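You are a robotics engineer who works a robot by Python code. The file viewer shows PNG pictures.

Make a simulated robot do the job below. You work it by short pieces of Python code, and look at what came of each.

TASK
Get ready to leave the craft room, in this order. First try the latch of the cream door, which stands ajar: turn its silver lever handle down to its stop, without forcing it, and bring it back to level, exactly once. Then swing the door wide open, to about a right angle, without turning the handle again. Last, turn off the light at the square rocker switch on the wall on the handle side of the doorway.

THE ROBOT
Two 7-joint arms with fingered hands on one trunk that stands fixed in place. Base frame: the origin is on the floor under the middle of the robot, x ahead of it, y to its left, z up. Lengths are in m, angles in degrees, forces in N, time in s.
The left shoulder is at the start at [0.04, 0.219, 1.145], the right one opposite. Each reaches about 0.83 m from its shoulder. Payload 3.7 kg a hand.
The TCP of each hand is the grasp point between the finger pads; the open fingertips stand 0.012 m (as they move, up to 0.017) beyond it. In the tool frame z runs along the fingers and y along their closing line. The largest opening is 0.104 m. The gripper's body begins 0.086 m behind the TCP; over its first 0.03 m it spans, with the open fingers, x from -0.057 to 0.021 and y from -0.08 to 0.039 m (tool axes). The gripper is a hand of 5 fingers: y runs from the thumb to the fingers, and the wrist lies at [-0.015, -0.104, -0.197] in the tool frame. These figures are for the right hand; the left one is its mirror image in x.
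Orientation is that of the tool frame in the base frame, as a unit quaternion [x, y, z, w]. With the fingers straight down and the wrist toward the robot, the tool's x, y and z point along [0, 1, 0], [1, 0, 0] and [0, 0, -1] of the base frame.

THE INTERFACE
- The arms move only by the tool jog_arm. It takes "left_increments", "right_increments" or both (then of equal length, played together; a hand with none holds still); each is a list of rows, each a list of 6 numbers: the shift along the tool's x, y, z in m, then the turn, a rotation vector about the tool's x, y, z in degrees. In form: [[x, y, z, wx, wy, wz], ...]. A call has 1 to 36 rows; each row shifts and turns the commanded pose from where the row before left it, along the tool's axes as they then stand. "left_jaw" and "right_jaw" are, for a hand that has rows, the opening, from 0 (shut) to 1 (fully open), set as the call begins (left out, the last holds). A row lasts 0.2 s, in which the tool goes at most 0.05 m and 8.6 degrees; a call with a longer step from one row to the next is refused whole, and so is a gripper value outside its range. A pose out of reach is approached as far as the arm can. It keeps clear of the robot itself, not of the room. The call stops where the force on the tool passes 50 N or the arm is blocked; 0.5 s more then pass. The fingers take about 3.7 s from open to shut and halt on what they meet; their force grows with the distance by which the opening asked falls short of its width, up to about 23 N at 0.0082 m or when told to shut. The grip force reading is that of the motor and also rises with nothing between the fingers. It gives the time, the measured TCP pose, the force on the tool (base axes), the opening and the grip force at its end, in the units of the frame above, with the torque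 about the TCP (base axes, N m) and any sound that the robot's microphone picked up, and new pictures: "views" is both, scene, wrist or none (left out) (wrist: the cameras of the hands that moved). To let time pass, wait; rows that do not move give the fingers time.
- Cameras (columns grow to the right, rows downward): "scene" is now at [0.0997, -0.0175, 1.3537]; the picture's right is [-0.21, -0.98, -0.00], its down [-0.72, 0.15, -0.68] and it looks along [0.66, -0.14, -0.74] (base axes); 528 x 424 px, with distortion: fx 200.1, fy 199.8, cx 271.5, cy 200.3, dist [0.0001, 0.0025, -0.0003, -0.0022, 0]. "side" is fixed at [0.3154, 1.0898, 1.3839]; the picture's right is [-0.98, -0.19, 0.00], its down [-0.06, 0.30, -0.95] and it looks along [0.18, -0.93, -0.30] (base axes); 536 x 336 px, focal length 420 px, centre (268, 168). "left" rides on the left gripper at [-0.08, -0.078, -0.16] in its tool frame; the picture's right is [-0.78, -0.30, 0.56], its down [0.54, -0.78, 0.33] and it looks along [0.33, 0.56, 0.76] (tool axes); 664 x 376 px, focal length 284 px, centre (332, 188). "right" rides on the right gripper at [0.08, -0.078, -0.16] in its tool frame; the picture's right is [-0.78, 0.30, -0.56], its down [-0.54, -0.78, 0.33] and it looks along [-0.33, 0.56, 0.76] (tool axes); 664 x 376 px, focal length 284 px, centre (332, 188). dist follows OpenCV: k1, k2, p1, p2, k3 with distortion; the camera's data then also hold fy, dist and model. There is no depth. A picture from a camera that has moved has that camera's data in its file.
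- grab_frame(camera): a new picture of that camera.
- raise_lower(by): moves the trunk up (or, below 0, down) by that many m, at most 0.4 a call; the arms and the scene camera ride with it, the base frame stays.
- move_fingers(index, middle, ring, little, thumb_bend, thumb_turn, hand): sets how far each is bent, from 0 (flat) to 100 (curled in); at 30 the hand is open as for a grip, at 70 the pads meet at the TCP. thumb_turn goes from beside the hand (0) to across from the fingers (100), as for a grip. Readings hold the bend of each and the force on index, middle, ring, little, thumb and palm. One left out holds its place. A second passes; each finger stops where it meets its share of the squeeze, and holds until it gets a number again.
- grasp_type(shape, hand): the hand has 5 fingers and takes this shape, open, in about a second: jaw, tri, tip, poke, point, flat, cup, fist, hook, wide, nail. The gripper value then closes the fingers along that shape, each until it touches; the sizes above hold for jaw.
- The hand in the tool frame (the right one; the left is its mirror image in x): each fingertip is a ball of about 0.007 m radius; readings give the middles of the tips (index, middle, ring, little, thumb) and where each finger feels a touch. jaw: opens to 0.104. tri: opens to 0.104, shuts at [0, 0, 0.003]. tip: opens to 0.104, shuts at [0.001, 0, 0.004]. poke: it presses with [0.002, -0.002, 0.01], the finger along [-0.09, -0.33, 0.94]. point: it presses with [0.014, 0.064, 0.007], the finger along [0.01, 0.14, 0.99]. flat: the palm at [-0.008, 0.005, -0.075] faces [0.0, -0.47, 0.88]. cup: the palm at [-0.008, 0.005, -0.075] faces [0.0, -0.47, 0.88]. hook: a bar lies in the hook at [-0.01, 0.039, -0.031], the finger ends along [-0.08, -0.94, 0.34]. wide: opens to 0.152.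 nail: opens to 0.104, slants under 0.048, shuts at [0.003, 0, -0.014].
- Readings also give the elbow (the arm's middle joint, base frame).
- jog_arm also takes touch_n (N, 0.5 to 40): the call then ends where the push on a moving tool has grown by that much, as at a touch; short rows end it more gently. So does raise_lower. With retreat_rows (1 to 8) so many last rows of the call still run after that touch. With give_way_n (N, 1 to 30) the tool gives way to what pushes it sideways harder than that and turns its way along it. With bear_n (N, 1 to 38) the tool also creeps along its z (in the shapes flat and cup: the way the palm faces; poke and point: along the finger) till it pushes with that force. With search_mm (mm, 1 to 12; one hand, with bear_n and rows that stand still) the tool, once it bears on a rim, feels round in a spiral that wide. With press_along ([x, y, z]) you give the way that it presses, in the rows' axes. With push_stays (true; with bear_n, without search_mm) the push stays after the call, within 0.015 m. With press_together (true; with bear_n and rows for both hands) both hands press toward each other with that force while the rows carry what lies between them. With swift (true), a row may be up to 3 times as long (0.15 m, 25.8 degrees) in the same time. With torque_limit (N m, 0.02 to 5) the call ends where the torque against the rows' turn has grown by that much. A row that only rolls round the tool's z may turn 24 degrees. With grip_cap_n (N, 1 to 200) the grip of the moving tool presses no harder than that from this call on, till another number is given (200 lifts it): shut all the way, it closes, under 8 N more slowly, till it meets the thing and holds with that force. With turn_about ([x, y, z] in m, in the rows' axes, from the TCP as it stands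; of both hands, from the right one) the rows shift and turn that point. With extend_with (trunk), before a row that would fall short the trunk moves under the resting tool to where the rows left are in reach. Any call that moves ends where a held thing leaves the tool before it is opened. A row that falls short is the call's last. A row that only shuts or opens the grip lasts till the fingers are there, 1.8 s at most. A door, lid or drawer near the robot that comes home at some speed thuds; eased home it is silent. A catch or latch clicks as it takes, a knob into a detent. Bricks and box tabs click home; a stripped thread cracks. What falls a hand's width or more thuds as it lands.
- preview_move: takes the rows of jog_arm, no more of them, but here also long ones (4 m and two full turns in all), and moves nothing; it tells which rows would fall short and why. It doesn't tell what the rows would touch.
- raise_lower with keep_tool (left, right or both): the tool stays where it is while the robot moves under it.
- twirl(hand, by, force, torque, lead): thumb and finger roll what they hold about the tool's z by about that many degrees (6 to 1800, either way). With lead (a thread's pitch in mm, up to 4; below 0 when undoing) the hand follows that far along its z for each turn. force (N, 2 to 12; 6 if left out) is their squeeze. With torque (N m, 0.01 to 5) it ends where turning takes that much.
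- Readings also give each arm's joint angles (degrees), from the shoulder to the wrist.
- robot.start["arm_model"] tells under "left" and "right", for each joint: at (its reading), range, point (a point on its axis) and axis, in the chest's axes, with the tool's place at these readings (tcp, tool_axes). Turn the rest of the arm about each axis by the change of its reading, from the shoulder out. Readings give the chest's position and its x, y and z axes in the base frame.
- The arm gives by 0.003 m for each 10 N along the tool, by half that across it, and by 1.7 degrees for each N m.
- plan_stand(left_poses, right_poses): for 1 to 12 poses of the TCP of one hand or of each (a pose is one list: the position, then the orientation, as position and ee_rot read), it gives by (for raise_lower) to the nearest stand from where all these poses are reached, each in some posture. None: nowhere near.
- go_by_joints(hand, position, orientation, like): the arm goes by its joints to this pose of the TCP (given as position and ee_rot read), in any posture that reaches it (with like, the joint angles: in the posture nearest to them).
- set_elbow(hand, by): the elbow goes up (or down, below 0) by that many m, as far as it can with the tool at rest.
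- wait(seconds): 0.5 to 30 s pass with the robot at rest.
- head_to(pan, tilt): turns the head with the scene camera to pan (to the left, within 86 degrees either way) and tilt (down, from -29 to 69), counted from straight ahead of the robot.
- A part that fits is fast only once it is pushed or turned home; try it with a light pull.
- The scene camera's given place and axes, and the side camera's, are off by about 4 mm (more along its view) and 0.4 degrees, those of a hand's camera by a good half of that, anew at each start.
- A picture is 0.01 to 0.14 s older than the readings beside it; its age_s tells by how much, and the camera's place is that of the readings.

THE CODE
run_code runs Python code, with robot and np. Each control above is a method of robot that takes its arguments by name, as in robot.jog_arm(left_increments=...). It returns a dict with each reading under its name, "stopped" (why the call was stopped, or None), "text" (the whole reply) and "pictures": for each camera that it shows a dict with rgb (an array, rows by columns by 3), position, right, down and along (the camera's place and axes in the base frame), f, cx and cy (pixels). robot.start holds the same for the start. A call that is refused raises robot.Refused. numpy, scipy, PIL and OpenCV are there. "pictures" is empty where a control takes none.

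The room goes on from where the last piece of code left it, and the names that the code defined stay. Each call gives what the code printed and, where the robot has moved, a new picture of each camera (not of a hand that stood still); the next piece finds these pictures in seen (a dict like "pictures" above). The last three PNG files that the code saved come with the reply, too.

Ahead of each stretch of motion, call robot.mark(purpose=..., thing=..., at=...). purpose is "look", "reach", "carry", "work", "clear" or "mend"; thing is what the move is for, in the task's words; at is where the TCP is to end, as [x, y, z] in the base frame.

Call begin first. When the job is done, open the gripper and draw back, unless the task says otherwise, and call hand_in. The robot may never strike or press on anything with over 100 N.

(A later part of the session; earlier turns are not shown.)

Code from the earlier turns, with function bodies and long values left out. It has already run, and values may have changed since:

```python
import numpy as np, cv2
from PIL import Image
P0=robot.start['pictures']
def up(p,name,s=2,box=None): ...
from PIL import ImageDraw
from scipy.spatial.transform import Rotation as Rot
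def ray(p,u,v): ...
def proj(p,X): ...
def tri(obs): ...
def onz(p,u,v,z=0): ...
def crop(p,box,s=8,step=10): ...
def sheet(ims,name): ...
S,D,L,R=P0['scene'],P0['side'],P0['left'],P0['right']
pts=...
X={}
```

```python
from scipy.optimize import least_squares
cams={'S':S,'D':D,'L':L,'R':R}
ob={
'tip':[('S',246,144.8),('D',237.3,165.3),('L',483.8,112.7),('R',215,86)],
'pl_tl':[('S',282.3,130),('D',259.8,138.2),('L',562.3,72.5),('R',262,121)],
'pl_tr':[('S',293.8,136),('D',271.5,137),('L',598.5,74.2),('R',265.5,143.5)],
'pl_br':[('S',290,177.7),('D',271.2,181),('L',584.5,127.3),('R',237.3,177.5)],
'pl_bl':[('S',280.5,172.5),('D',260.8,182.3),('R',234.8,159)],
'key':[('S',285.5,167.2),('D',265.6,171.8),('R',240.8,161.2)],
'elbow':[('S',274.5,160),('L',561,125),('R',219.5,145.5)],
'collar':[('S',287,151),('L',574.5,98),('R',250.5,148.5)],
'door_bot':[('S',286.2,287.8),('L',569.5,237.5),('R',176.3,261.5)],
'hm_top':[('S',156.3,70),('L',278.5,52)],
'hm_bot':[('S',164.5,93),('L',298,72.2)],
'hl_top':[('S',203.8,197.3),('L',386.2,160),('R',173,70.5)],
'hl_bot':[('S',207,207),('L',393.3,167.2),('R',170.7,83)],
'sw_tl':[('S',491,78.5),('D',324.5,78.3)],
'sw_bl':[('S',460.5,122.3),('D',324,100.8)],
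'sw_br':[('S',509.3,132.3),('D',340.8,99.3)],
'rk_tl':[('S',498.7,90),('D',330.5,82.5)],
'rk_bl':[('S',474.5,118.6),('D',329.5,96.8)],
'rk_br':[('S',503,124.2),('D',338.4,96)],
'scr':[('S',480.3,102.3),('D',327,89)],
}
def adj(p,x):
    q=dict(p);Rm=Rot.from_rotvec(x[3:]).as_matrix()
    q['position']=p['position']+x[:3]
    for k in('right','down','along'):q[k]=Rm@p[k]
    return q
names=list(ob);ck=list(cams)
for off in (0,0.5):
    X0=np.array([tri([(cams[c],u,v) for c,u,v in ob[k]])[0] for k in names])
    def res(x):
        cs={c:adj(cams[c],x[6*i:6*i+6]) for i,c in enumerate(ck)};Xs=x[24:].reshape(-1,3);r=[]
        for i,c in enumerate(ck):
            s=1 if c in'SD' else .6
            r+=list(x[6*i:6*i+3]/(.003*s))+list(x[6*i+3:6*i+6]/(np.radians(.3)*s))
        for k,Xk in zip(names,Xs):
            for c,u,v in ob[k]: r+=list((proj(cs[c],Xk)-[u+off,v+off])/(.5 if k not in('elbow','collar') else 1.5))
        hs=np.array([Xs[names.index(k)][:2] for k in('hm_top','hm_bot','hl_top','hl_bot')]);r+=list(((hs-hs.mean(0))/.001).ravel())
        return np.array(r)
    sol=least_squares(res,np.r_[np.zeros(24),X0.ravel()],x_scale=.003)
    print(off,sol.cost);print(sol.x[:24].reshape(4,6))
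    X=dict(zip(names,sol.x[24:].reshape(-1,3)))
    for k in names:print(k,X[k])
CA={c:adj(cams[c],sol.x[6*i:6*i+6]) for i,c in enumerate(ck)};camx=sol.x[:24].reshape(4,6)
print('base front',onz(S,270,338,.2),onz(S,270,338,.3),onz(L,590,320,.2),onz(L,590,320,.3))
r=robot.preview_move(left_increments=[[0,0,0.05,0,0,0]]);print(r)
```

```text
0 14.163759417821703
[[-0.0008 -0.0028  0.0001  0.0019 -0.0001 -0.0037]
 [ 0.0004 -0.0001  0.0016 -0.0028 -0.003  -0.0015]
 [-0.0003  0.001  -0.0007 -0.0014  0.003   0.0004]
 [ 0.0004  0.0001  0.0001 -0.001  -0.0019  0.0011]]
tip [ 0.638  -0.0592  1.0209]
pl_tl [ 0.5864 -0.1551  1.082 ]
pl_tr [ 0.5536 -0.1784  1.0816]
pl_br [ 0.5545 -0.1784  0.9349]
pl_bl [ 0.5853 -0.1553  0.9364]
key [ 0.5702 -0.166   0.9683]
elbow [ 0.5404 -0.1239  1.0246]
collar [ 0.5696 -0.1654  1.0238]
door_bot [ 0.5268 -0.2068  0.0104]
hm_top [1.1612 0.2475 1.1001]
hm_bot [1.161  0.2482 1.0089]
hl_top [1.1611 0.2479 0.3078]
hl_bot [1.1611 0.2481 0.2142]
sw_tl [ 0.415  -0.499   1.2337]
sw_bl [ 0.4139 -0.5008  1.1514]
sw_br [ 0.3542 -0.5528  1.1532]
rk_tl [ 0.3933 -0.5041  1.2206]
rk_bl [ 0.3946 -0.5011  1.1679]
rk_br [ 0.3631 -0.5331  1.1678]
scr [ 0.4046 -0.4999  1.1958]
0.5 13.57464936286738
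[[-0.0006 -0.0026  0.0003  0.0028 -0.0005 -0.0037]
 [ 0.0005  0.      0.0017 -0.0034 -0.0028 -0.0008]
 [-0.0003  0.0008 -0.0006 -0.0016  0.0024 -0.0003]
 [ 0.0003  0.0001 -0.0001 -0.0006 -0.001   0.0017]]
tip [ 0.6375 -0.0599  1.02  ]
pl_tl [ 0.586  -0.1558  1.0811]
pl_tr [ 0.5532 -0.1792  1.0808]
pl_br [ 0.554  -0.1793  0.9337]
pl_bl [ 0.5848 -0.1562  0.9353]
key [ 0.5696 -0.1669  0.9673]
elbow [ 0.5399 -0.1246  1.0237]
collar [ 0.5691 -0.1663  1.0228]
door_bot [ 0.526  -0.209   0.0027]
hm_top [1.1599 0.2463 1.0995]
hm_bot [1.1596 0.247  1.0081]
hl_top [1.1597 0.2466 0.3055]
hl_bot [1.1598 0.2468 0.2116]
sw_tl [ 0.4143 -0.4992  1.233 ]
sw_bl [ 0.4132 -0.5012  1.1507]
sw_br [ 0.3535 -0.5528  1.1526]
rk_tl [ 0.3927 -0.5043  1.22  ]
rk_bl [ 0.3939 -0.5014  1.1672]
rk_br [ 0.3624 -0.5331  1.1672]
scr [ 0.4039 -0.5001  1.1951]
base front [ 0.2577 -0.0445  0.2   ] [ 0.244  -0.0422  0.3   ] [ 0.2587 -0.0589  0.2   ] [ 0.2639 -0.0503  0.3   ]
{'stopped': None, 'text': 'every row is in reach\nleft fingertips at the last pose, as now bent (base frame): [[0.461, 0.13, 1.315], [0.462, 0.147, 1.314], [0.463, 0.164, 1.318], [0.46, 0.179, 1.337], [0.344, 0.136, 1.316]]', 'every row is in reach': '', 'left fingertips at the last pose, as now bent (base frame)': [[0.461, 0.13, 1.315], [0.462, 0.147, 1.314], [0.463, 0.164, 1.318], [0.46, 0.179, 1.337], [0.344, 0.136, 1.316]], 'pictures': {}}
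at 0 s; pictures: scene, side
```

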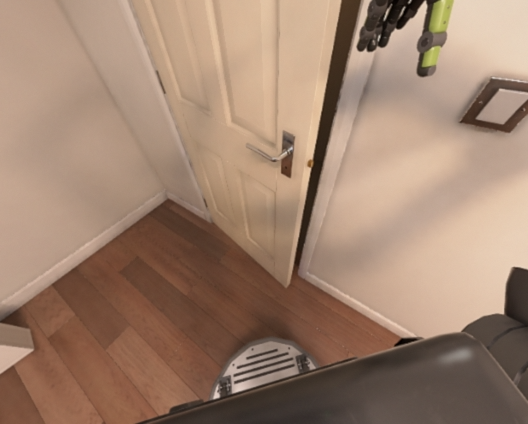

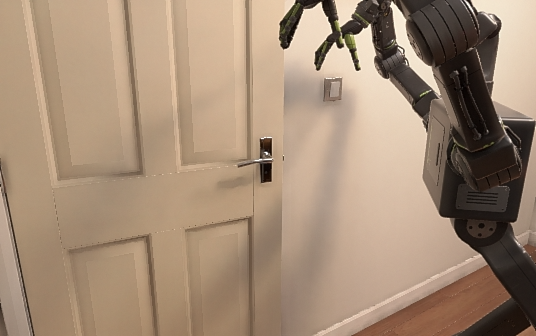

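```python
H=np.array([1.163,0.250,0]);Z=np.array([0,0,1.])
a0=np.radians(35.7);u0=np.array([np.cos(a0),np.sin(a0),0]);n0=np.array([-u0[1],u0[0],0])
SP=np.array([0.5698,-0.1665,1.022])
for c,uv in (('L',[(484,112.7),(500,115.5),(520,119.5),(540,123),(552,124.8),(566,114),(571,104)]),('R',[(215,86),(215.7,100),(216.5,115),(217.5,130),(219,140),(230,146.8),(243,147.8)])):
    for p in uv:
        q=onz(CA[c],p[0]+.5,p[1]+.5,1.022)-SP;print(c,p,round(q@u0,4),round(q@n0,4))
for c,uv in (('S',[(305,279),(400,337),(168,199),(205,220),(212,221.5)]),('L',[(600,215),(660,226),(336,170.5),(392,179.5),(406,180.5)])):
    print(c,[np.round(onz(CA[c],p[0]+.5,p[1]+.5)[:2],3) for p in uv])
AM=robot.start['arm_model']
CH=np.array(robot.start['chest position']);CR=np.array(robot.start['chest axes']).T
def fk(h,q,ch=None):
    m=AM[h];Rm=np.eye(3);t=np.zeros(3);pts=[];axs=[]
    ch=CH if ch is None else ch
    for i in range(7):
        p=np.array(m['point'][i]);a=np.array(m['axis'][i]);a=a/np.linalg.norm(a)
        pts.append(Rm@p+t);axs.append(Rm@a)
        Ri=Rot.from_rotvec(a*np.radians(q[i]-m['at'][i])).as_matrix()
        t=Rm@(p-Ri@p)+t;Rm=Rm@Ri
    T=Rm@np.array(m['tcp'])+t;Rt=Rm@np.array(m['tool_axes']).T
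    return CR@T+ch,CR@Rt,np.array(pts)@CR.T+ch,np.array(axs)@CR.T
def ik(h,P,Rm,q0,w=1e-4,ch=None):
    rg=np.array(AM[h]['range'],float)
    def f(q):
        T,Rt,_,_=fk(h,q,ch);return np.r_[(T-P)*10,Rot.from_matrix(Rt@Rm.T).as_rotvec()*2,(q-q0)*w]
    s=least_squares(f,np.clip(q0,rg[:,0]+.1,rg[:,1]-.1),bounds=(rg[:,0],rg[:,1]),max_nfev=60)
    return s.x,np.linalg.norm(s.fun[:3])/10,np.degrees(np.linalg.norm(s.fun[3:6])/2)
qL=np.array(robot.start['left_joint angles']);qR=np.array(robot.start['right_joint angles'])
T,Rt,p,a=fk('left',qL);print(T,p,(p-T)@Rt, np.linalg.norm(p[3]-p[1]),np.linalg.norm(p[5]-p[3]))
def Rz(d):return Rot.from_euler('z',d,degrees=True).as_matrix()
def Rax(a,d):return Rot.from_rotvec(np.array(a)/np.linalg.norm(a)*np.radians(d)).as_matrix()
def ori(yaw,pitch,roll=0):
    z=np.array([np.cos(np.radians(pitch))*np.cos(np.radians(yaw)),np.cos(np.radians(pitch))*np.sin(np.radians(yaw)),-np.sin(np.radians(pitch))])
    x=np.array([-np.sin(np.radians(yaw)),np.cos(np.radians(yaw)),0]);y=np.cross(z,x)
    return np.c_[x,y,z]@Rz(roll)
def pose(r,h):return np.array(r[h+'_position']),Rot.from_quat(r[h+'_ee_rot']).as_matrix()
from scipy.spatial.transform import Slerp
def lin(A,B,n):
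    sl=Slerp([0,1],Rot.from_matrix([A[1],B[1]]));return [(A[0]+(B[0]-A[0])*t,sl(t).as_matrix()) for t in np.linspace(0,1,n+1)[1:]]
def about(A,c,ax,d):
    M=Rax(ax,d);return (c+M@(A[0]-c),M@A[1])
def sim(h,poses,q,every=1,ch=None):
    for i,A in enumerate(poses):
        q,e,er=ik(h,A[0],A[1],q,ch=ch)
        if i%every==every-1 or i==len(poses)-1:
            p=fk(h,q,ch)[2];print(i,np.round(A[0],3),np.round(q),'err',round(e,3),round(er,1),'elb',np.round(p[3],2),'wr',np.round(p[5],2))
    return q
BAR=np.array([0.01,0.039,-0.031])
for pit in (20,35):
    Rg=ori(-54.3,pit);G=(SP+u0*0.065+n0*0.054-Rg@BAR,Rg)
    print('pitch',pit)
    q=sim('left',lin(pose(robot.start,'left'),G,12),qL,3)
    sim('left',[about(G,SP,n0,d) for d in range(5,50,5)],q,3)
    sim('left',[about(G,H,Z,-d) for d in range(5,50,5)],q,1)
```

```text
L (484, 112.7) 0.1168 0.0471
L (500, 115.5) 0.0894 0.0481
L (520, 119.5) 0.0573 0.05
L (540, 123) 0.0281 0.051
L (552, 124.8) 0.0119 0.051
L (566, 114) 0.0011 0.0296
L (571, 104) 0.0008 0.0116
R (215, 86) 0.1163 0.0472
R (215.7, 100) 0.0876 0.049
R (216.5, 115) 0.058 0.0508
R (217.5, 130) 0.0294 0.0522
R (219, 140) 0.011 0.0517
R (230, 146.8) -0.0001 0.0353
R (243, 147.8) -0.0004 0.0134
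S [array([ 0.554, -0.349]), array([ 0.13 , -0.768]), array([1.524, 0.644]), array([1.205, 0.311]), array([1.177, 0.254])]
L [array([ 0.556, -0.348]), array([ 0.438, -0.463]), array([1.536, 0.642]), array([1.224, 0.323]), array([1.166, 0.253])]
[0.4035 0.1367 1.3677] [[0.0399 0.1514 1.1449]
 [0.0399 0.2199 1.145 ]
 [0.0809 0.2667 1.2171]
 [0.1822 0.3587 1.393 ]
 [0.2245 0.3014 1.457 ]
 [0.2992 0.1516 1.565 ]
 [0.3323 0.1517 1.5211]] [[ 0.0151 -0.3635  0.2229]
 [ 0.0836 -0.3635  0.2228]
 [ 0.1304 -0.3225  0.1507]
 [ 0.2222 -0.2211 -0.0253]
 [ 0.1648 -0.1789 -0.0893]
 [ 0.015  -0.1044 -0.1973]
 [ 0.015  -0.0713 -0.1533]] 0.3178983990870461 0.29346180347794815
pitch 20
2 [0.452 0.075 1.268] [ 139.   39.  -93.  107.  -89.   72. -115.] err 0.0 0.0 elb [0.21 0.41 1.34] wr [0.31 0.14 1.42]
5 [0.498 0.016 1.171] [ 118.   42.  -96.  122. -132.   51.  -96.] err 0.0 0.0 elb [0.26 0.42 1.26] wr [0.34 0.13 1.27]
8 [ 0.545 -0.044  1.073] [  53.   28.  -53.  113. -164.   37. -131.] err 0.0 0.0 elb [0.28 0.36 0.98] wr [0.39 0.12 1.11]
11 [ 0.592 -0.103  0.975] [  45.   16.  -57.   78. -164.  -14. -150.] err 0.0 0.0 elb [0.27 0.29 0.93] wr [0.48 0.08 0.94]
2 [ 0.581 -0.112  0.962] [  39.   13.  -52.   80. -159.  -10. -147.] err 0.0 0.0 elb [0.25 0.28 0.91] wr [0.46 0.07 0.93]
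5 [ 0.567 -0.121  0.954] [  33.    9.  -47.   83. -155.   -5. -144.] err 0.0 0.0 elb [0.22 0.26 0.89] wr [0.44 0.06 0.92]
8 [ 0.552 -0.132  0.95 ] [  26.    4.  -41.   86. -152.    2. -141.] err 0.0 0.0 elb [0.19 0.23 0.87] wr [0.41 0.04 0.92]
0 [ 0.564 -0.052  0.975] [  46.   28.  -61.   86. -163.  -20. -143.] err 0.0 0.0 elb [0.25 0.35 0.95] wr [0.46 0.15 0.94]
1 [0.539 0.001 0.975] [  48.   38.  -65.   89. -163.  -28. -136.] err 0.0 0.0 elb [0.24 0.4  0.98] wr [0.46 0.21 0.94]
2 [0.52  0.056 0.975] [  50.   47.  -69.   89. -164.  -40. -130.] err 0.0 0.0 elb [0.22 0.44 1.  ] wr [0.46 0.27 0.94]
3 [0.506 0.113 0.975] [  54.   53.  -75.   85. -164.  -53. -125.] err 0.0 0.0 elb [0.21 0.46 1.03] wr [0.46 0.33 0.94]
4 [0.496 0.171 0.975] [  59.   56.  -81.   76. -164.  -68. -121.] err 0.0 0.0 elb [0.21 0.47 1.05] wr [0.47 0.39 0.94]
5 [0.492 0.229 0.975] [  64.   56.  -87.   63. -164.  -84. -116.] err 0.0 0.0 elb [0.22 0.47 1.06] wr [0.48 0.45 0.94]
6 [0.493 0.288 0.975] [  66.   50.  -90.   42. -164. -103. -110.] err 0.0 0.0 elb [0.24 0.45 1.06] wr [0.5  0.51 0.94]
7 [0.499 0.346 0.975] [  68.   47.  -90.   26. -164. -115. -105.] err 0.015 5.1 elb [0.25 0.44 1.06] wr [0.5  0.56 0.95]
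8 [0.509 0.404 0.975] [  69.   50.  -91.   25. -164. -115. -104.] err 0.042 14.5 elb [0.24 0.45 1.07] wr [0.48 0.6  0.97]
pitch 35
2 [0.45  0.078 1.268] [ 139.   38.  -93.  104.  -85.   75. -119.] err 0.0 0.0 elb [0.21 0.4  1.34] wr [0.31 0.14 1.43]
5 [0.495 0.021 1.169] [ 122.   40.  -97.  118. -118.   51. -107.] err 0.0 0.0 elb [0.26 0.41 1.28] wr [0.34 0.13 1.29]
8 [ 0.54  -0.036  1.071] [  93.   37.  -93.  113. -161.   34.  -98.] err 0.0 0.0 elb [0.3  0.4  1.16] wr [0.4  0.12 1.15]
11 [ 0.585 -0.093  0.972] [  57.   24.  -68.   88. -164.    3. -137.] err 0.0 0.0 elb [0.29 0.33 0.99] wr [0.47 0.1  1.  ]
2 [ 0.573 -0.102  0.96 ] [  52.   22.  -66.   87. -159.    4. -131.] err 0.0 0.0 elb [0.28 0.32 0.97] wr [0.46 0.09 0.98]
5 [ 0.559 -0.112  0.951] [  48.   21.  -63.   88. -154.    5. -126.] err 0.0 0.0 elb [0.27 0.32 0.95] wr [0.45 0.08 0.97]
8 [ 0.543 -0.123  0.948] [  43.   18.  -59.   89. -149.    7. -120.] err 0.0 0.0 elb [0.26 0.3  0.93] wr [0.44 0.07 0.96]
0 [ 0.557 -0.041  0.972] [  60.   35.  -75.   94. -162.   -5. -132.] err 0.0 0.0 elb [0.28 0.39 1.02] wr [0.46 0.16 1.  ]
1 [0.534 0.013 0.972] [  65.   45.  -82.   97. -163.  -16. -127.] err 0.0 0.0 elb [0.26 0.43 1.05] wr [0.45 0.22 1.  ]
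2 [0.516 0.068 0.972] [  70.   53.  -89.   95. -164.  -30. -122.] err 0.0 0.0 elb [0.23 0.46 1.07] wr [0.45 0.28 1.  ]
3 [0.502 0.125 0.972] [  76.   58.  -98.   91. -164.  -45. -120.] err 0.0 0.0 elb [0.22 0.48 1.1 ] wr [0.46 0.34 1.  ]
4 [0.494 0.184 0.972] [  83.   60. -107.   82. -164.  -61. -118.] err 0.0 0.0 elb [0.21 0.49 1.12] wr [0.47 0.4  1.  ]
5 [0.491 0.242 0.972] [  86.   59. -113.   69. -164.  -78. -117.] err 0.0 0.0 elb [0.22 0.48 1.12] wr [0.48 0.46 1.  ]
6 [0.493 0.301 0.972] [  83.   54. -114.   48. -164.  -98. -114.] err 0.0 0.0 elb [0.24 0.46 1.11] wr [0.5  0.52 1.  ]
7 [0.5   0.359 0.972] [  79.   47. -111.   24. -164. -115. -111.] err 0.01 3.4 elb [0.27 0.44 1.09] wr [0.51 0.57 1.01]
8 [0.512 0.416 0.972] [  81.   50. -115.   23. -164. -115. -112.] err 0.038 13.1 elb [0.25 0.45 1.1 ] wr [0.49 0.61 1.03]
at 0 s; pictures: none, as the robot has not moved
```

```python
def door_dist(P,op):
    # signed distance of points to the door slab, opened op degrees beyond the start
    u=Rz(-op)@u0;n=Rz(-op)@n0;d=np.atleast_2d(P)-H
    s=-(d@u);t=d@n
    dx=np.maximum(s-0.785,-s);dy=np.maximum(t,-0.04-t)
    return np.where((dx<0)&(dy<0),np.maximum(dx,dy),np.hypot(np.maximum(dx,0),np.maximum(dy,0)))
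pit=35
Rg=ori(-54.3-2,pit);G=(SP+u0*0.062+n0*0.050-Rg@BAR,Rg)
PRE=(G[0]+Z*0.07+n0*0.07,Rg);print(PRE)
for q0 in ([30,5,-25,90,30,30,-20],[38,12,-40,95,30,30,0],[50,22,-55,95,30,20,20],[65,32,-70,95,-30,20,80],[90,40,-90,95,-60,30,120]):
    q,e,er=ik('left',*PRE,np.array(q0,float));print('== pre',np.round(q),e,er)
    qq=sim('left',lin(PRE,G,4),q,4)
    sim('left',[about(G,SP,n0,d) for d in range(5,50,5)],qq,5)
    sim('left',[about(G,H,Z,-d) for d in range(4,36,4)],qq,4)
    out=[]
    for t in np.linspace(0,1,9):
        T,Rt,p,a=fk('left',qL+(q-qL)*t);out.append((np.round(T,2).tolist(),round(float(door_dist(T,0)[0]),2)))
    print(out)
```

```text
(array([ 0.5435, -0.0409,  1.0423]), array([[ 0.832 ,  0.3182,  0.4545],
       [ 0.5548, -0.4772, -0.6815],
       [ 0.    ,  0.8192, -0.5736]]))
== pre [ 45.  27. -44. 104.  64. -24. -10.] 1.1184211647292952e-06 0.0009447288145368194
3 [ 0.584 -0.098  0.972] [ 48.  18. -54.  86.  81. -12. -32.] err 0.0 0.0 elb [0.28 0.3  0.95] wr [0.47 0.09 1.  ]
4 [ 0.563 -0.113  0.955] [ 41.  15. -50.  86.  80. -13. -13.] err 0.0 0.0 elb [0.25 0.29 0.92] wr [0.46 0.09 0.97]
8 [ 0.543 -0.127  0.95 ] [ 34.  10. -43.  87.  72. -16.   6.] err 0.0 0.0 elb [0.23 0.26 0.89] wr [0.44 0.07 0.95]
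3 [0.511 0.075 0.972] [ 31.  35. -26.  93. 122. -50. -69.] err 0.0 0.0 elb [0.19 0.39 0.93] wr [0.46 0.29 1.  ]
7 [0.488 0.262 0.972] [ 41.  43. -19.  61. 137. -96. -83.] err 0.0 0.0 elb [0.21 0.43 0.98] wr [0.5  0.48 1.  ]
[([0.4, 0.14, 1.37], 0.35), ([0.39, 0.02, 1.32], 0.27), ([0.36, -0.06, 1.33], 0.23), ([0.36, -0.09, 1.37], 0.21), ([0.41, -0.08, 1.4], 0.17), ([0.49, -0.06, 1.38], 0.14), ([0.57, -0.04, 1.29], 0.11), ([0.59, -0.03, 1.16], 0.1), ([0.54, -0.04, 1.04], 0.13)]
== pre [ 56.  34. -59. 104.  55. -14.  10.] 1.0904220836002962e-06 0.0009408342332168711
3 [ 0.584 -0.098  0.972] [ 58.  24. -70.  86.  55.  -1.   6.] err 0.0 0.0 elb [0.3  0.33 0.99] wr [0.47 0.09 1.  ]
4 [ 0.563 -0.113  0.955] [ 51.  21. -65.  86.  63.  -2.  15.] err 0.0 0.0 elb [0.28 0.32 0.96] wr [0.46 0.09 0.97]
8 [ 0.543 -0.127  0.95 ] [ 41.  16. -55.  87.  65.  -7.  22.] err 0.0 0.0 elb [0.25 0.29 0.92] wr [0.44 0.07 0.95]
3 [0.511 0.075 0.972] [  86.   52. -112.   93.   35.   39.   45.] err 0.0 0.0 elb [0.25 0.46 1.12] wr [0.46 0.29 1.  ]
7 [0.488 0.262 0.972] [  89.   55. -121.   61.   19.   88.   62.] err 0.0 0.0 elb [0.23 0.47 1.13] wr [0.5  0.48 1.  ]
[([0.4, 0.14, 1.37], 0.35), ([0.4, 0.04, 1.32], 0.27), ([0.38, -0.04, 1.31], 0.23), ([0.38, -0.07, 1.34], 0.2), ([0.42, -0.08, 1.36], 0.17), ([0.48, -0.07, 1.34], 0.14), ([0.54, -0.05, 1.27], 0.12), ([0.57, -0.04, 1.16], 0.11), ([0.54, -0.04, 1.04], 0.13)]
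== pre [ 61.  37. -66. 104.  42. -10.  27.] 6.739960428390178e-07 0.0005122904094579476
3 [ 0.584 -0.098  0.972] [ 59.  24. -71.  86.  38.  -1.  23.] err 0.0 0.0 elb [0.3  0.33 1.  ] wr [0.47 0.09 1.  ]
4 [ 0.563 -0.113  0.955] [ 51.  21. -66.  86.  47.  -1.  32.] err 0.0 0.0 elb [0.28 0.32 0.96] wr [0.46 0.09 0.97]
8 [ 0.543 -0.127  0.95 ] [ 44.  18. -59.  87.  52.  -5.  39.] err 0.0 0.0 elb [0.26 0.3  0.93] wr [0.44 0.07 0.95]
3 [0.511 0.075 0.972] [  80.   53. -103.   93.   26.   37.   51.] err 0.0 0.0 elb [0.24 0.46 1.1 ] wr [0.46 0.29 1.  ]
7 [0.488 0.262 0.972] [  84.   57. -111.   61.   14.   87.   66.] err 0.0 0.0 elb [0.23 0.48 1.12] wr [0.5  0.48 1.  ]
[([0.4, 0.14, 1.37], 0.35), ([0.41, 0.05, 1.32], 0.28), ([0.39, -0.03, 1.3], 0.22), ([0.4, -0.07, 1.32], 0.19), ([0.43, -0.08, 1.33], 0.16), ([0.48, -0.07, 1.31], 0.13), ([0.53, -0.06, 1.24], 0.12), ([0.56, -0.05, 1.15], 0.11), ([0.54, -0.04, 1.04], 0.13)]
== pre [ 71.  39. -79. 104. -15.  -7.  90.] 1.044818766248981e-06 0.0007379871356239759
3 [ 0.584 -0.098  0.972] [ 59.  24. -72.  86. -22.  -1.  84.] err 0.0 0.0 elb [0.3  0.33 1.  ] wr [0.47 0.09 1.  ]
4 [ 0.563 -0.113  0.955] [ 52.  22. -68.  86. -14.  -1.  93.] err 0.0 0.0 elb [0.28 0.32 0.97] wr [0.46 0.09 0.97]
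8 [ 0.543 -0.127  0.95 ] [ 47.  20. -65.  87.  -6.  -3. 101.] err 0.0 0.0 elb [0.27 0.31 0.94] wr [0.44 0.07 0.95]
3 [0.511 0.075 0.972] [ 52.  51. -63.  93. -16.  35.  83.] err 0.0 0.0 elb [0.22 0.45 1.02] wr [0.46 0.29 1.  ]
7 [0.488 0.262 0.972] [ 57.  56. -61.  61. -13.  87.  82.] err 0.0 0.0 elb [0.21 0.47 1.05] wr [0.5  0.48 1.  ]
[([0.4, 0.14, 1.37], 0.35), ([0.44, 0.06, 1.32], 0.27), ([0.45, 0.0, 1.29], 0.21), ([0.47, -0.04, 1.27], 0.17), ([0.5, -0.06, 1.25], 0.14), ([0.52, -0.06, 1.21], 0.12), ([0.54, -0.06, 1.16], 0.11), ([0.55, -0.05, 1.1], 0.12), ([0.54, -0.04, 1.04], 0.13)]
== pre [ 79.  40. -90. 104. -46. -11. 127.] 1.2494458590066554e-06 0.0008545023008654779
3 [ 0.584 -0.098  0.972] [ 60.  24. -73.  86. -60.  -1. 123.] err 0.0 0.0 elb [0.3  0.33 1.  ] wr [0.47 0.09 1.  ]
4 [ 0.563 -0.113  0.955] [ 53.  22. -69.  86. -51.  -1. 132.] err 0.0 0.0 elb [0.29 0.32 0.97] wr [0.46 0.09 0.97]
8 [ 0.543 -0.127  0.95 ] [ 49.  21. -68.  87. -43.  -4. 140.] err 0.0 0.0 elb [0.28 0.31 0.95] wr [0.44 0.07 0.95]
3 [0.511 0.075 0.972] [ 39.  44. -41.  93. -41.  41. 101.] err 0.0 0.0 elb [0.2  0.43 0.97] wr [0.46 0.29 1.  ]
7 [0.488 0.262 0.972] [ 45.  49. -35.  61. -30.  91.  91.] err 0.0 0.0 elb [0.2  0.45 1.01] wr [0.5  0.48 1.  ]
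[([0.4, 0.14, 1.37], 0.35), ([0.45, 0.07, 1.33], 0.27), ([0.49, 0.02, 1.3], 0.21), ([0.52, -0.01, 1.27], 0.16), ([0.55, -0.03, 1.23], 0.13), ([0.57, -0.03, 1.18], 0.12), ([0.57, -0.04, 1.13], 0.11), ([0.56, -0.04, 1.08], 0.12), ([0.54, -0.04, 1.04], 0.13)]
at 0 s; pictures: none, as the robot has not moved
```

```python
def rows(A,poses):
    out=[]
    for B in poses:
        out.append([float(v) for v in np.r_[A[1].T@(B[0]-A[0]),np.degrees(Rot.from_matrix(A[1].T@B[1]).as_rotvec())]]);A=B
    return out
BAR=np.array([0,0,-0.006])
for pit in (20,30):
  Rg=ori(-54.3-3,pit);G=(SP+u0*0.068+n0*0.050-Rg@BAR,Rg)
  PRE=(G[0]-Rg[:,2]*0.08,Rg);print('PITCH',pit,PRE[0])
  for q0 in ([90,35,-100,105,-120,-25,-150],[105,30,-115,105,-110,-35,-150],[120,25,-130,105,-100,-45,-150]):
    q,e,er=ik('left',*PRE,np.array(q0,float));print('== pre',np.round(q),round(e,4))
    qq=sim('left',lin(PRE,G,4),q,4)
    sim('left',[about(G,SP,n0,d) for d in range(5,55,5)],qq,5)
    sim('left',[about(G,H,Z,-d) for d in range(4,36,4)],qq,4)
    out=[]
    for t in np.linspace(0,1,9):
        T,Rt,p,a=fk('left',qL+(q-qL)*t);out.append((np.round(T,2).tolist(),round(float(door_dist(T,0)[0]),2)))
    print(out)
  A=pose(robot.start,'left')
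  ps=lin(A,PRE,12)+lin(PRE,G,2)+[about(G,SP,n0,d) for d in (10,20,30,40,50,40,30,20,10,0)]+[about(G,H,Z,-d) for d in range(4,40,4)]
  print(robot.preview_move(left_increments=rows(A,ps))['text'])
```

```text
PITCH 20 [ 0.5583 -0.0277  1.0473]
== pre [  59.   37.  -71.   97. -122.  -15. -172.] 0.0
3 [ 0.599 -0.091  1.02 ] [  62.   24.  -76.   80. -125.  -20. -170.] err 0.0 0.0 elb [0.31 0.33 1.01] wr [0.49 0.1  0.99]
4 [ 0.593 -0.095  0.992] [  53.   21.  -69.   80. -113.  -18. -166.] err 0.0 0.0 elb [0.29 0.31 0.97] wr [0.47 0.09 0.95]
9 [ 0.578 -0.106  0.969] [  37.   13.  -52.   83. -100.   -7. -172.] err 0.0 0.0 elb [0.24 0.28 0.9 ] wr [0.44 0.07 0.93]
3 [0.527 0.078 1.02 ] [  76.   50.  -98.   87. -144.  -50. -135.] err 0.0 0.0 elb [0.25 0.45 1.09] wr [0.48 0.29 0.99]
7 [0.504 0.26  1.02 ] [  79.   52. -104.   52. -155.  -96. -112.] err 0.0 0.0 elb [0.24 0.46 1.1 ] wr [0.52 0.48 0.99]
[([0.4, 0.14, 1.37], 0.35), ([0.48, 0.1, 1.32], 0.28), ([0.53, 0.07, 1.27], 0.22), ([0.57, 0.04, 1.23], 0.17), ([0.6, 0.01, 1.18], 0.14), ([0.61, -0.01, 1.14], 0.11), ([0.6, -0.02, 1.1], 0.1), ([0.59, -0.03, 1.07], 0.11), ([0.56, -0.03, 1.05], 0.13)]
== pre [  59.   37.  -71.   97. -122.  -15. -172.] 0.0
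3 [ 0.599 -0.091  1.02 ] [  62.   24.  -76.   80. -125.  -20. -170.] err 0.0 0.0 elb [0.31 0.33 1.01] wr [0.49 0.1  0.99]
4 [ 0.593 -0.095  0.992] [  53.   21.  -69.   80. -113.  -18. -166.] err 0.0 0.0 elb [0.29 0.31 0.97] wr [0.47 0.09 0.95]
9 [ 0.578 -0.106  0.969] [  37.   13.  -52.   83. -100.   -7. -172.] err 0.0 0.0 elb [0.24 0.28 0.9 ] wr [0.44 0.07 0.93]
3 [0.527 0.078 1.02 ] [  76.   50.  -98.   87. -144.  -50. -135.] err 0.0 0.0 elb [0.25 0.45 1.09] wr [0.48 0.29 0.99]
7 [0.504 0.26  1.02 ] [  79.   52. -104.   52. -155.  -96. -112.] err 0.0 0.0 elb [0.24 0.46 1.1 ] wr [0.52 0.48 0.99]
[([0.4, 0.14, 1.37], 0.35), ([0.48, 0.1, 1.32], 0.28), ([0.53, 0.07, 1.27], 0.22), ([0.57, 0.04, 1.23], 0.17), ([0.6, 0.01, 1.18], 0.14), ([0.61, -0.01, 1.14], 0.11), ([0.6, -0.02, 1.1], 0.1), ([0.59, -0.03, 1.07], 0.11), ([0.56, -0.03, 1.05], 0.13)]
== pre [  59.   37.  -71.   97. -122.  -15. -172.] 0.0
3 [ 0.599 -0.091  1.02 ] [  62.   24.  -76.   80. -125.  -20. -170.] err 0.0 0.0 elb [0.31 0.33 1.01] wr [0.49 0.1  0.99]
4 [ 0.593 -0.095  0.992] [  53.   21.  -69.   80. -113.  -18. -166.] err 0.0 0.0 elb [0.29 0.31 0.97] wr [0.47 0.09 0.95]
9 [ 0.578 -0.106  0.969] [  37.   13.  -52.   83. -100.   -7. -172.] err 0.0 0.0 elb [0.24 0.28 0.9 ] wr [0.44 0.07 0.93]
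3 [0.527 0.078 1.02 ] [  76.   50.  -98.   87. -144.  -50. -135.] err 0.0 0.0 elb [0.25 0.45 1.09] wr [0.48 0.29 0.99]
7 [0.504 0.26  1.02 ] [  79.   52. -104.   52. -155.  -96. -112.] err 0.0 0.0 elb [0.24 0.46 1.1 ] wr [0.52 0.48 0.99]
[([0.4, 0.14, 1.37], 0.35), ([0.48, 0.1, 1.32], 0.28), ([0.53, 0.07, 1.27], 0.22), ([0.57, 0.04, 1.23], 0.17), ([0.6, 0.01, 1.18], 0.14), ([0.61, -0.01, 1.14], 0.11), ([0.6, -0.02, 1.1], 0.1), ([0.59, -0.03, 1.07], 0.11), ([0.56, -0.03, 1.05], 0.13)]
every row is in reach
left fingertips at the last pose, as now bent (base frame): [[0.498, 0.284, 1.075], [0.515, 0.282, 1.076], [0.532, 0.284, 1.078], [0.548, 0.302, 1.082], [0.507, 0.325, 0.966]]
PITCH 30 [ 0.5612 -0.0323  1.059 ]
== pre [  64.   38.  -70.  100. -130.    0. -160.] 0.0
3 [ 0.599 -0.091  1.019] [  65.   25.  -74.   84. -132.   -5. -161.] err 0.0 0.0 elb [0.31 0.34 1.02] wr [0.49 0.11 1.03]
4 [ 0.592 -0.095  0.991] [  58.   23.  -71.   82. -122.   -7. -152.] err 0.0 0.0 elb [0.3  0.33 0.99] wr [0.49 0.1  0.99]
9 [ 0.577 -0.106  0.968] [  48.   19.  -63.   82. -113.   -4. -146.] err 0.0 0.0 elb [0.27 0.31 0.95] wr [0.47 0.09 0.95]
3 [0.527 0.078 1.019] [  85.   52. -105.   90. -149.  -42. -128.] err 0.0 0.0 elb [0.25 0.46 1.12] wr [0.48 0.3  1.03]
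7 [0.504 0.26  1.019] [  87.   54. -112.   56. -161.  -92. -111.] err 0.0 0.0 elb [0.24 0.47 1.13] wr [0.52 0.48 1.03]
[([0.4, 0.14, 1.37], 0.35), ([0.47, 0.11, 1.33], 0.29), ([0.53, 0.08, 1.28], 0.24), ([0.57, 0.06, 1.24], 0.19), ([0.59, 0.03, 1.19], 0.15), ([0.6, 0.01, 1.15], 0.13), ([0.6, -0.01, 1.12], 0.11), ([0.59, -0.03, 1.08], 0.11), ([0.56, -0.03, 1.06], 0.12)]
== pre [  64.   38.  -70.  100. -125.    0. -165.] 0.0
3 [ 0.599 -0.091  1.019] [  66.   25.  -75.   84. -127.   -6. -165.] err 0.0 0.0 elb [0.31 0.34 1.03] wr [0.49 0.11 1.03]
4 [ 0.592 -0.095  0.991] [  59.   23.  -73.   82. -117.   -8. -156.] err 0.0 0.0 elb [0.3  0.33 1.  ] wr [0.49 0.1  0.99]
9 [ 0.577 -0.106  0.968] [  49.   20.  -64.   82. -108.   -4. -151.] err 0.0 0.0 elb [0.28 0.31 0.95] wr [0.47 0.09 0.95]
3 [0.527 0.078 1.019] [  87.   51. -108.   90. -146.  -43. -130.] err 0.0 0.0 elb [0.25 0.46 1.13] wr [0.48 0.3  1.03]
7 [0.504 0.26  1.019] [  88.   54. -115.   56. -159.  -92. -112.] err 0.0 0.0 elb [0.24 0.46 1.13] wr [0.52 0.48 1.03]
[([0.4, 0.14, 1.37], 0.35), ([0.47, 0.11, 1.32], 0.29), ([0.52, 0.08, 1.28], 0.24), ([0.56, 0.05, 1.23], 0.19), ([0.59, 0.03, 1.19], 0.15), ([0.6, 0.0, 1.15], 0.13), ([0.6, -0.02, 1.11], 0.11), ([0.58, -0.03, 1.08], 0.11), ([0.56, -0.03, 1.06], 0.12)]
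== pre [  64.   38.  -70.  100. -120.    0. -170.] 0.0
3 [ 0.599 -0.091  1.019] [  66.   25.  -76.   84. -122.   -6. -170.] err 0.0 0.0 elb [0.31 0.34 1.03] wr [0.49 0.11 1.03]
4 [ 0.592 -0.095  0.991] [  61.   24.  -75.   82. -112.   -9. -159.] err 0.0 0.0 elb [0.3  0.33 1.  ] wr [0.49 0.1  0.99]
9 [ 0.577 -0.106  0.968] [  51.   21.  -66.   82. -101.   -6. -156.] err 0.0 0.0 elb [0.28 0.31 0.96] wr [0.47 0.09 0.95]
3 [0.527 0.078 1.019] [  89.   51. -110.   90. -144.  -43. -131.] err 0.0 0.0 elb [0.25 0.45 1.13] wr [0.48 0.3  1.03]
7 [0.504 0.26  1.019] [  90.   53. -117.   56. -157.  -92. -113.] err 0.0 0.0 elb [0.24 0.46 1.14] wr [0.52 0.48 1.03]
[([0.4, 0.14, 1.37], 0.35), ([0.47, 0.11, 1.32], 0.29), ([0.52, 0.08, 1.28], 0.24), ([0.56, 0.05, 1.23], 0.19), ([0.58, 0.02, 1.19], 0.16), ([0.59, -0.0, 1.15], 0.13), ([0.59, -0.02, 1.11], 0.12), ([0.58, -0.03, 1.08], 0.11), ([0.56, -0.03, 1.06], 0.12)]
every row is in reach
left fingertips at the last pose, as now bent (base frame): [[0.498, 0.277, 1.069], [0.515, 0.274, 1.07], [0.532, 0.276, 1.072], [0.548, 0.293, 1.079], [0.508, 0.335, 0.968]]
at 0 s; pictures: scene, side
```

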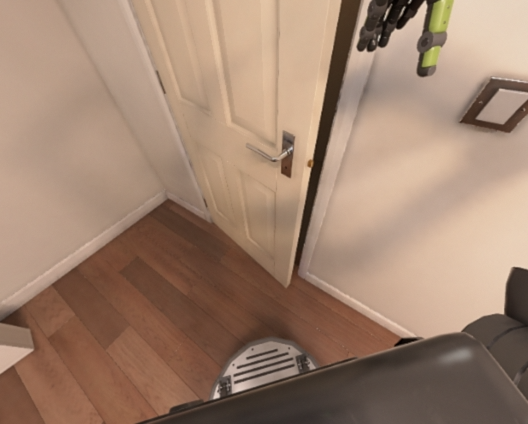

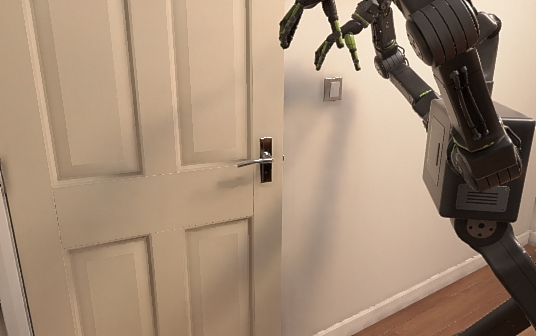

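```python
from scipy.interpolate import PchipInterpolator,CubicSpline
def dpt(s,t,z,op): return H+Rz(-op)@(-u0*s+n0*t)+Z*z
pit=35
Rg=ori(-54.3-3,pit);G=(SP+u0*0.068+n0*0.050-Rg@BAR,Rg);PRE=(G[0]-Rg[:,2]*0.07,Rg)
A=pose(robot.start,'left')
G32=about(G,H,Z,-32)
ps=[PRE,G]+[about(G,SP,n0,d) for d in (25,50,25,0)]+[about(G,H,Z,-d) for d in (10,20,32)]
go=[(G32[0]-G32[1][:,2]*.05,G32[1]),(np.array([.41,.30,1.11]),ori(-55,60)),(np.array([.33,.22,1.15]),ori(-10,80)),(np.array([.33,.10,1.17]),ori(30,85)),(np.array([.42,.07,1.17]),ori(45,75))]
push=[(dpt(.72,-.055,1.17,op),ori(45,np.interp(op,[32,55,80],[70,55,30]))) for op in (32,40,50,60,70,80,82)]
print(robot.preview_move(left_increments=rows(A,ps+go+push))['text'])
q=sim('left',[G32],np.array([90,53,-117,56,-157,-92,-113.]))
B=G32
for C in go+push:
    q=sim('left',lin(B,C,4),q,4);B=C
```

```text
left hand would fall short: row 11, 12, 13, 14, 15, 16, 17, 18, 19, 20, 21 (row 11: joint 3, 5 at its end (1 is at the shoulder); short by 0.073 m and 27.0 degrees; another posture of the arm reaches the last pose; with extend_with the robot looks for a place from which the rows are in reach)
left fingertips at the last pose, as now bent (base frame): [[0.652, 0.751, 1.22], [0.641, 0.764, 1.22], [0.626, 0.774, 1.223], [0.603, 0.772, 1.23], [0.606, 0.714, 1.119]]
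0 [0.504 0.261 1.019] [  93.   54. -119.   58. -161.  -89. -111.] err 0.0 0.0 elb [0.24 0.47 1.15] wr [0.52 0.48 1.05]
3 [0.503 0.301 1.047] [  95.   55. -119.   51. -161.  -97. -107.] err 0.0 0.0 elb [0.24 0.47 1.15] wr [0.52 0.52 1.07]
3 [0.41 0.3  1.11] [ 135.   76. -147.   91. -164.  -59.  -99.] err 0.06 24.8 elb [0.11 0.52 1.2 ] wr [0.4  0.5  1.13]
3 [0.33 0.22 1.15] [  81.   56.  -22.  141.  -93.  115. -120.] err 0.0 0.0 elb [0.22 0.48 1.13] wr [0.2  0.26 1.33]
3 [0.33 0.1  1.17] [133.  26. -82. 124. -78. 115. -58.] err 0.0 0.0 elb [0.25 0.34 1.35] wr [0.22 0.05 1.36]
3 [0.42 0.07 1.17] [134.  11. -99. 104. -88. 115. -55.] err 0.0 0.0 elb [0.27 0.26 1.36] wr [ 0.3  -0.03  1.33]
3 [0.448 0.149 1.17 ] [ 135.   23. -105.  112.  -98.  113.  -61.] err 0.0 0.0 elb [0.25 0.33 1.35] wr [0.32 0.04 1.32]
3 [0.441 0.249 1.17 ] [ 139.   40. -111.  125. -108.  111.  -68.] err 0.0 0.0 elb [0.21 0.41 1.33] wr [0.3  0.13 1.3 ]
3 [0.452 0.375 1.17 ] [ 144.   63. -121.  129. -129.  104.  -85.] err 0.0 0.0 elb [0.14 0.49 1.27] wr [0.3  0.25 1.28]
3 [0.484 0.496 1.17 ] [ 145.   79. -127.  121. -150.   87. -101.] err 0.0 0.0 elb [0.09 0.53 1.2 ] wr [0.33 0.36 1.25]
3 [0.537 0.61  1.17 ] [ 153.   79. -147.  101. -164.   62.  -96.] err 0.001 0.5 elb [0.09 0.53 1.2 ] wr [0.37 0.47 1.22]
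3 [0.609 0.713 1.17 ] [ 133.   62. -147.   63. -164.   37.  -79.] err 0.008 7.5 elb [0.17 0.5  1.24] wr [0.45 0.56 1.21]
3 [0.626 0.733 1.17 ] [ 126.   58. -147.   53. -164.   31.  -74.] err 0.007 6.6 elb [0.19 0.48 1.24] wr [0.47 0.58 1.21]
at 0 s; pictures: scene, side
```

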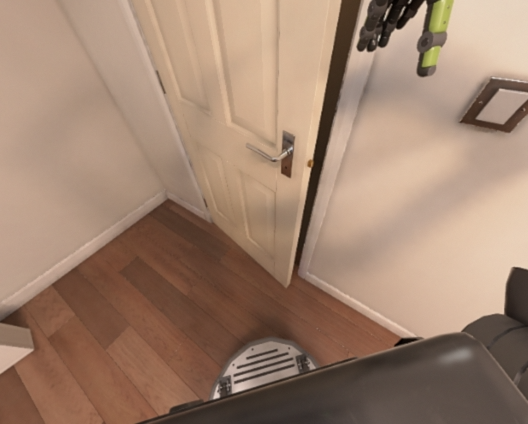

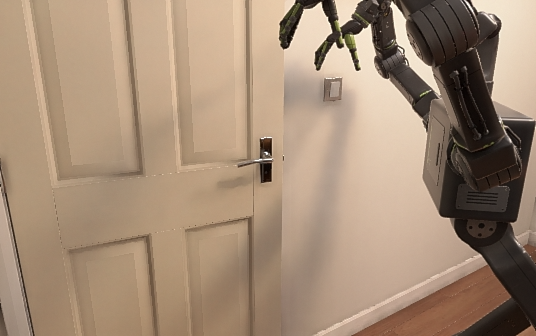

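```python
import time
def fkN(h,Q,ch=None):
    m=AM[h];ch=CH if ch is None else ch;N=len(Q);Rm=np.tile(np.eye(3),(N,1,1));t=np.zeros((N,3));pts=[]
    for i in range(7):
        p=np.array(m['point'][i]);a=np.array(m['axis'][i]);a=a/np.linalg.norm(a)
        pts.append(Rm@p+t);th=np.radians(Q[:,i]-m['at'][i])[:,None,None]
        K=np.array([[0,-a[2],a[1]],[a[2],0,-a[0]],[-a[1],a[0],0]])
        Ri=np.eye(3)+np.sin(th)*K+(1-np.cos(th))*(K@K)
        t=np.einsum('nij,nj->ni',Rm,p-Ri@p)+t;Rm=Rm@Ri
    return (Rm@np.array(m['tcp'])+t)@CR.T+ch,CR@Rm@np.array(m['tool_axes']).T,np.stack(pts,1)@CR.T+ch
HS=np.array([[-.006,.02,.003,.01],[.028,.02,0,.01],[.045,.02,-.015,.01],[0,-.02,.003,.01],[-.012,.055,-.06,.015],[.047,.05,-.065,.015],[0,-.04,-.06,.02],[.015,-.02,-.11,.045],[.015,-.07,-.153,.045],[-.08,-.078,-.16,.035],[.015,-.104,-.197,.05]])
def spheres(Q):
    T,Rt,p=fkN('left',Q);hs=T[:,None]+np.einsum('nij,kj->nki',Rt,HS[:,:3])
    fa=np.stack([p[:,3]+(p[:,5]-p[:,3])*s for s in(0,.33,.66)],1)
    return T,Rt,np.concatenate([hs,fa],1),np.r_[HS[:,3],.06,.05,.05]
def bodyd(C):
    head=np.linalg.norm(C-[0.02,0,1.35],axis=-1)-.115
    chest=np.linalg.norm(np.maximum(np.abs(C-[0,0,1.02])-[.13,.16,.19],0),axis=-1)
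    rh=np.minimum(np.linalg.norm(C-[.36,-.23,1.34],axis=-1)-.08,np.linalg.norm(C-[.28,-.18,1.45],axis=-1)-.08)
    return np.minimum(np.minimum(head,chest),rh)
def levd(C,op):
    u=Rz(-op)@u0;n=Rz(-op)@n0;d=C-H;c=np.stack([-(d@u),d@n,d[...,2]],-1)
    return np.linalg.norm(np.maximum(np.abs(c-[.67,-.02,1.022])-[.07,.09,.012],0),axis=-1)
def plan_round(q0,op0,N1=12,ops=(40,48,56,64,72,80),zc=1.19,sc=.725,m=.035):
    rg=np.array(AM['left']['range'],float);N=N1+len(ops);OP=[op0]*N1+list(ops)
    qa=np.array([110,30,-100,115,-130,95,-90.]);qb=np.array([90,50,-90,50,-140,20,-100.])
    Q0=np.r_[np.linspace(q0,qa,N1+1)[1:],np.linspace(qa,qb,len(ops)+1)[1:]]
    Q0[:N1,3]+=35*np.sin(np.linspace(0,np.pi,N1+1)[1:]);Q0=np.clip(Q0,rg[:,0]+9,rg[:,1]-9)
    def f(x):
        Q=np.r_[[q0],x.reshape(N,7)];T,Rt,C,rad=spheres(Q)
        r=[np.diff(Q,axis=0).ravel()*.002,np.diff(Q,2,axis=0).ravel()*.004,np.diff(T,axis=0).ravel()*1.5,np.diff(T,2,axis=0).ravel()*3]
        for i in range(1,N+1):
            dd=door_dist(C[i],OP[i-1])-rad;mm=np.full(len(rad),m)
            if i>=N1:
                mm[:7]=-.01;mm[4:6]=0;r.append((T[i]-dpt(sc,-.055,zc,OP[i-1]))*[20,20,4])
            r.append(np.minimum(dd-mm,0)*20);r.append(np.minimum(levd(C[i],OP[i-1])-rad-.03,0)*20)
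        r.append(np.minimum(bodyd(C[1:])-rad-.04,0).ravel()*20)
        return np.concatenate(r)
    lo=np.tile(rg[:,0]+8,N);hi=np.tile(rg[:,1]-8,N)
    s=least_squares(f,Q0.ravel(),bounds=(lo,hi),max_nfev=80,x_scale=10)
    Q=s.x.reshape(N,7);T,Rt,C,rad=spheres(Q)
    for i in range(N):print(i,OP[i],np.round(Q[i]),np.round(T[i],3),'z',np.round(Rt[i][:,2],2),'y',np.round(Rt[i][:,1],2),'door',round((door_dist(C[i],OP[i])-rad).min(),3),'body',round((bodyd(C[i])-rad).min(),3))
    return Q,[(T[i],Rot.from_matrix(Rt[i]).as_matrix()) for i in range(N)]
pit=28
Rg=ori(-54.3-3,pit);G=(SP+u0*0.068+n0*0.050-Rg@BAR,Rg);PRE=(G[0]-Rg[:,2]*0.07,Rg)
for op0 in (25,33):
    G32=about(G,H,Z,-op0);B=(G32[0]-G32[1][:,2]*.045,G32[1])
    q=sim('left',[B],np.array([90,53,-117,56,-157,-92,-113.]))
    t0=time.time();Q,pp=plan_round(q,op0,ops=np.linspace(op0,80,7)[1:]);print(time.time()-t0)
    ps=[PRE,G]+[about(G,SP,n0,d) for d in (25,50,25,0)]+[about(G,H,Z,-d) for d in (10,20,op0)]+[B]
    print(robot.preview_move(left_increments=rows(A,ps+pp))['text'])
```

```text
0 [0.502 0.219 1.04 ] [  94.   59. -116.   74. -155.  -75. -116.] err 0.0 0.0 elb [0.22 0.48 1.15] wr [0.49 0.44 1.04]
0 25 [  92.   60. -119.   92. -150.  -85.  -88.] [0.369 0.17  1.078] z [-0.53 -0.84 -0.12] y [ 0.39 -0.37  0.84] door 0.035 body 0.22
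1 25 [  88.   54. -123.  110. -146.  -87.  -62.] [0.264 0.123 1.104] z [-0.84 -0.4   0.36] y [ 0.54 -0.65  0.55] door 0.034 body 0.111
2 25 [  89.   50. -124.  121. -145.  -76.  -50.] [0.218 0.08  1.124] z [-0.83 -0.25  0.5 ] y [ 0.45 -0.83  0.33] door 0.052 body 0.066
3 25 [  94.   49. -122.  127. -143.  -62.  -46.] [0.206 0.039 1.139] z [-0.85 -0.34  0.41] y [ 0.44 -0.87  0.2 ] door 0.056 body 0.054
4 25 [ 103.   50. -119.  130. -142.  -47.  -48.] [0.215 0.002 1.152] z [-0.85 -0.5   0.17] y [ 0.53 -0.83  0.18] door 0.044 body 0.062
5 25 [ 113.   49. -115.  131. -140.  -31.  -53.] [ 0.237 -0.031  1.162] z [-0.75 -0.65 -0.14] y [ 0.6  -0.75  0.26] door 0.035 body 0.083
6 25 [ 124.   46. -113.  132. -140.  -15.  -61.] [ 0.266 -0.058  1.173] z [-0.52 -0.72 -0.46] y [ 0.61 -0.69  0.4 ] door 0.035 body 0.105
7 25 [ 135.   41. -113.  132. -140.    0.  -70.] [ 0.298 -0.075  1.183] z [-0.17 -0.69 -0.7 ] y [ 0.51 -0.67  0.54] door 0.047 body 0.067
8 25 [ 146.   35. -114.  132. -142.   15.  -78.] [ 0.331 -0.079  1.195] z [ 0.23 -0.56 -0.8 ] y [ 0.38 -0.7   0.6 ] door 0.062 body 0.04
9 25 [ 156.   30. -117.  134. -142.   30.  -83.] [ 0.361 -0.062  1.208] z [ 0.55 -0.36 -0.75] y [ 0.33 -0.73  0.6 ] door 0.068 body 0.039
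10 25 [ 160.   32. -121.  136. -134.   40.  -78.] [ 0.394 -0.013  1.218] z [ 0.59 -0.29 -0.76] y [ 0.57 -0.52  0.64] door 0.032 body 0.053
11 25 [ 148.   56. -120.  129. -112.   39.  -56.] [0.451 0.083 1.216] z [ 0.29 -0.76 -0.58] y [0.96 0.24 0.16] door -0.024 body 0.146
12 34.166666666666664 [ 158.   18. -128.  133. -116.   91.  -94.] [0.441 0.173 1.196] z [ 0.5   0.66 -0.55] y [ 0.83 -0.2   0.52] door -0.011 body 0.082
13 43.33333333333333 [ 147.   30. -136.  136. -129.  106. -111.] [0.438 0.291 1.161] z [ 0.27  0.9  -0.35] y [ 0.93 -0.15  0.33] door -0.005 body 0.099
14 52.5 [ 140.   64. -139.  135. -148.   96. -112.] [0.45  0.403 1.084] z [ 0.23  0.71 -0.67] y [0.9  0.11 0.42] door -0.013 body 0.154
15 61.666666666666664 [ 133.  100. -135.  121. -156.   61.  -95.] [0.463 0.515 0.987] z [ 0.46  0.13 -0.88] y [0.65 0.63 0.44] door -0.011 body 0.267
16 70.83333333333333 [ 128.   93. -124.   98. -156.   41.  -90.] [0.533 0.618 1.088] z [ 0.68  0.15 -0.71] y [0.47 0.66 0.59] door -0.013 body 0.318
17 80.0 [ 119.   74. -115.   63. -156.   26.  -85.] [0.605 0.716 1.181] z [ 0.76  0.27 -0.59] y [0.3  0.65 0.69] door -0.01 body 0.3
18.160062789916992
every row is in reach
left fingertips at the last pose, as now bent (base frame): [[0.627, 0.751, 1.223], [0.619, 0.764, 1.216], [0.606, 0.776, 1.212], [0.582, 0.779, 1.215], [0.588, 0.679, 1.14]]
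0 [0.504 0.311 1.04 ] [  88.   51. -116.   42. -155. -105. -107.] err 0.0 0.0 elb [0.25 0.46 1.13] wr [0.52 0.53 1.04]
0 33 [ 103.   68. -123.   76. -155.  -98. -117.] [0.414 0.289 1.097] z [-0.02 -0.94 -0.34] y [-0.16 -0.34  0.93] door 0.055 body 0.29
1 33 [ 115.   82. -127.  100. -153.  -89. -123.] [0.34  0.258 1.15 ] z [ 0.03 -0.98 -0.19] y [-0.28 -0.19  0.94] door 0.034 body 0.208
2 33 [ 122.   87. -125.  116. -151.  -76. -120.] [0.297 0.205 1.198] z [ 0.01 -0.99 -0.15] y [-0.28 -0.15  0.95] door 0.034 body 0.151
3 33 [ 124.   86. -119.  127. -146.  -57. -116.] [0.29  0.149 1.237] z [ 0.05 -0.98 -0.19] y [-0.19 -0.19  0.96] door 0.041 body 0.147
4 33 [ 126.   82. -111.  133. -140.  -35. -116.] [0.301 0.099 1.266] z [ 0.17 -0.95 -0.27] y [-0.09 -0.28  0.96] door 0.035 body 0.091
5 33 [ 129.   75. -103.  136. -132.  -13. -119.] [0.324 0.062 1.285] z [ 0.34 -0.87 -0.37] y [-0.01 -0.39  0.92] door 0.035 body 0.06
6 33 [ 131.   67.  -96.  136. -125.    9. -123.] [0.353 0.039 1.291] z [ 0.5  -0.71 -0.49] y [ 0.1  -0.51  0.85] door 0.037 body 0.066
7 33 [ 134.   58.  -91.  135. -120.   32. -130.] [0.379 0.033 1.286] z [ 0.67 -0.45 -0.58] y [ 0.2  -0.65  0.73] door 0.052 body 0.066
8 33 [ 136.   49.  -89.  133. -119.   53. -137.] [0.402 0.04  1.274] z [ 0.78 -0.13 -0.61] y [ 0.31 -0.77  0.56] door 0.068 body 0.063
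9 33 [ 138.   40.  -90.  132. -119.   72. -144.] [0.42  0.061 1.257] z [ 0.81  0.21 -0.55] y [ 0.45 -0.82  0.35] door 0.075 body 0.066
10 33 [ 138.   33.  -95.  131. -120.   87. -151.] [0.434 0.099 1.235] z [ 0.75  0.51 -0.43] y [ 0.61 -0.79  0.12] door 0.049 body 0.062
11 33 [ 136.   33. -101.  132. -122.   98. -157.] [0.441 0.161 1.208] z [ 0.61  0.74 -0.29] y [ 0.75 -0.65 -0.08] door -0.011 body 0.085
12 40.833333333333336 [ 133.   42. -109.  136. -126.  106. -161.] [0.437 0.259 1.172] z [ 0.4   0.88 -0.24] y [ 0.87 -0.45 -0.19] door -0.005 body 0.098
13 48.666666666666664 [ 124.   52. -121.  132. -137.  107. -164.] [0.445 0.358 1.093] z [ 0.16  0.97 -0.21] y [ 0.92 -0.22 -0.33] door -0.0 body 0.147
14 56.5 [ 105.   49. -139.  115. -156.  103. -164.] [0.462 0.452 0.955] z [0.04 1.   0.09] y [ 0.85  0.02 -0.53] door 0.001 body 0.209
15 64.33333333333333 [ 118.   99. -123.  114. -156.   50.  -95.] [0.477 0.548 0.984] z [ 0.49  0.13 -0.86] y [0.66 0.59 0.46] door -0.012 body 0.293
16 72.16666666666666 [ 116.   94. -115.   90. -151.   26.  -41.] [0.543 0.636 1.106] z [ 0.94 -0.2  -0.28] y [0.22 0.98 0.04] door -0.012 body 0.318
17 80.0 [ 110.   77. -109.   62. -145.   14.    4.] [0.604 0.716 1.195] z [ 0.96 -0.04  0.28] y [ 0.18  0.84 -0.51] door -0.011 body 0.305
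27.733145236968994
every row is in reach
left fingertips at the last pose, as now bent (base frame): [[0.616, 0.769, 1.173], [0.621, 0.76, 1.159], [0.621, 0.752, 1.143], [0.605, 0.742, 1.127], [0.595, 0.667, 1.227]]
at 0 s; pictures: scene, side
```

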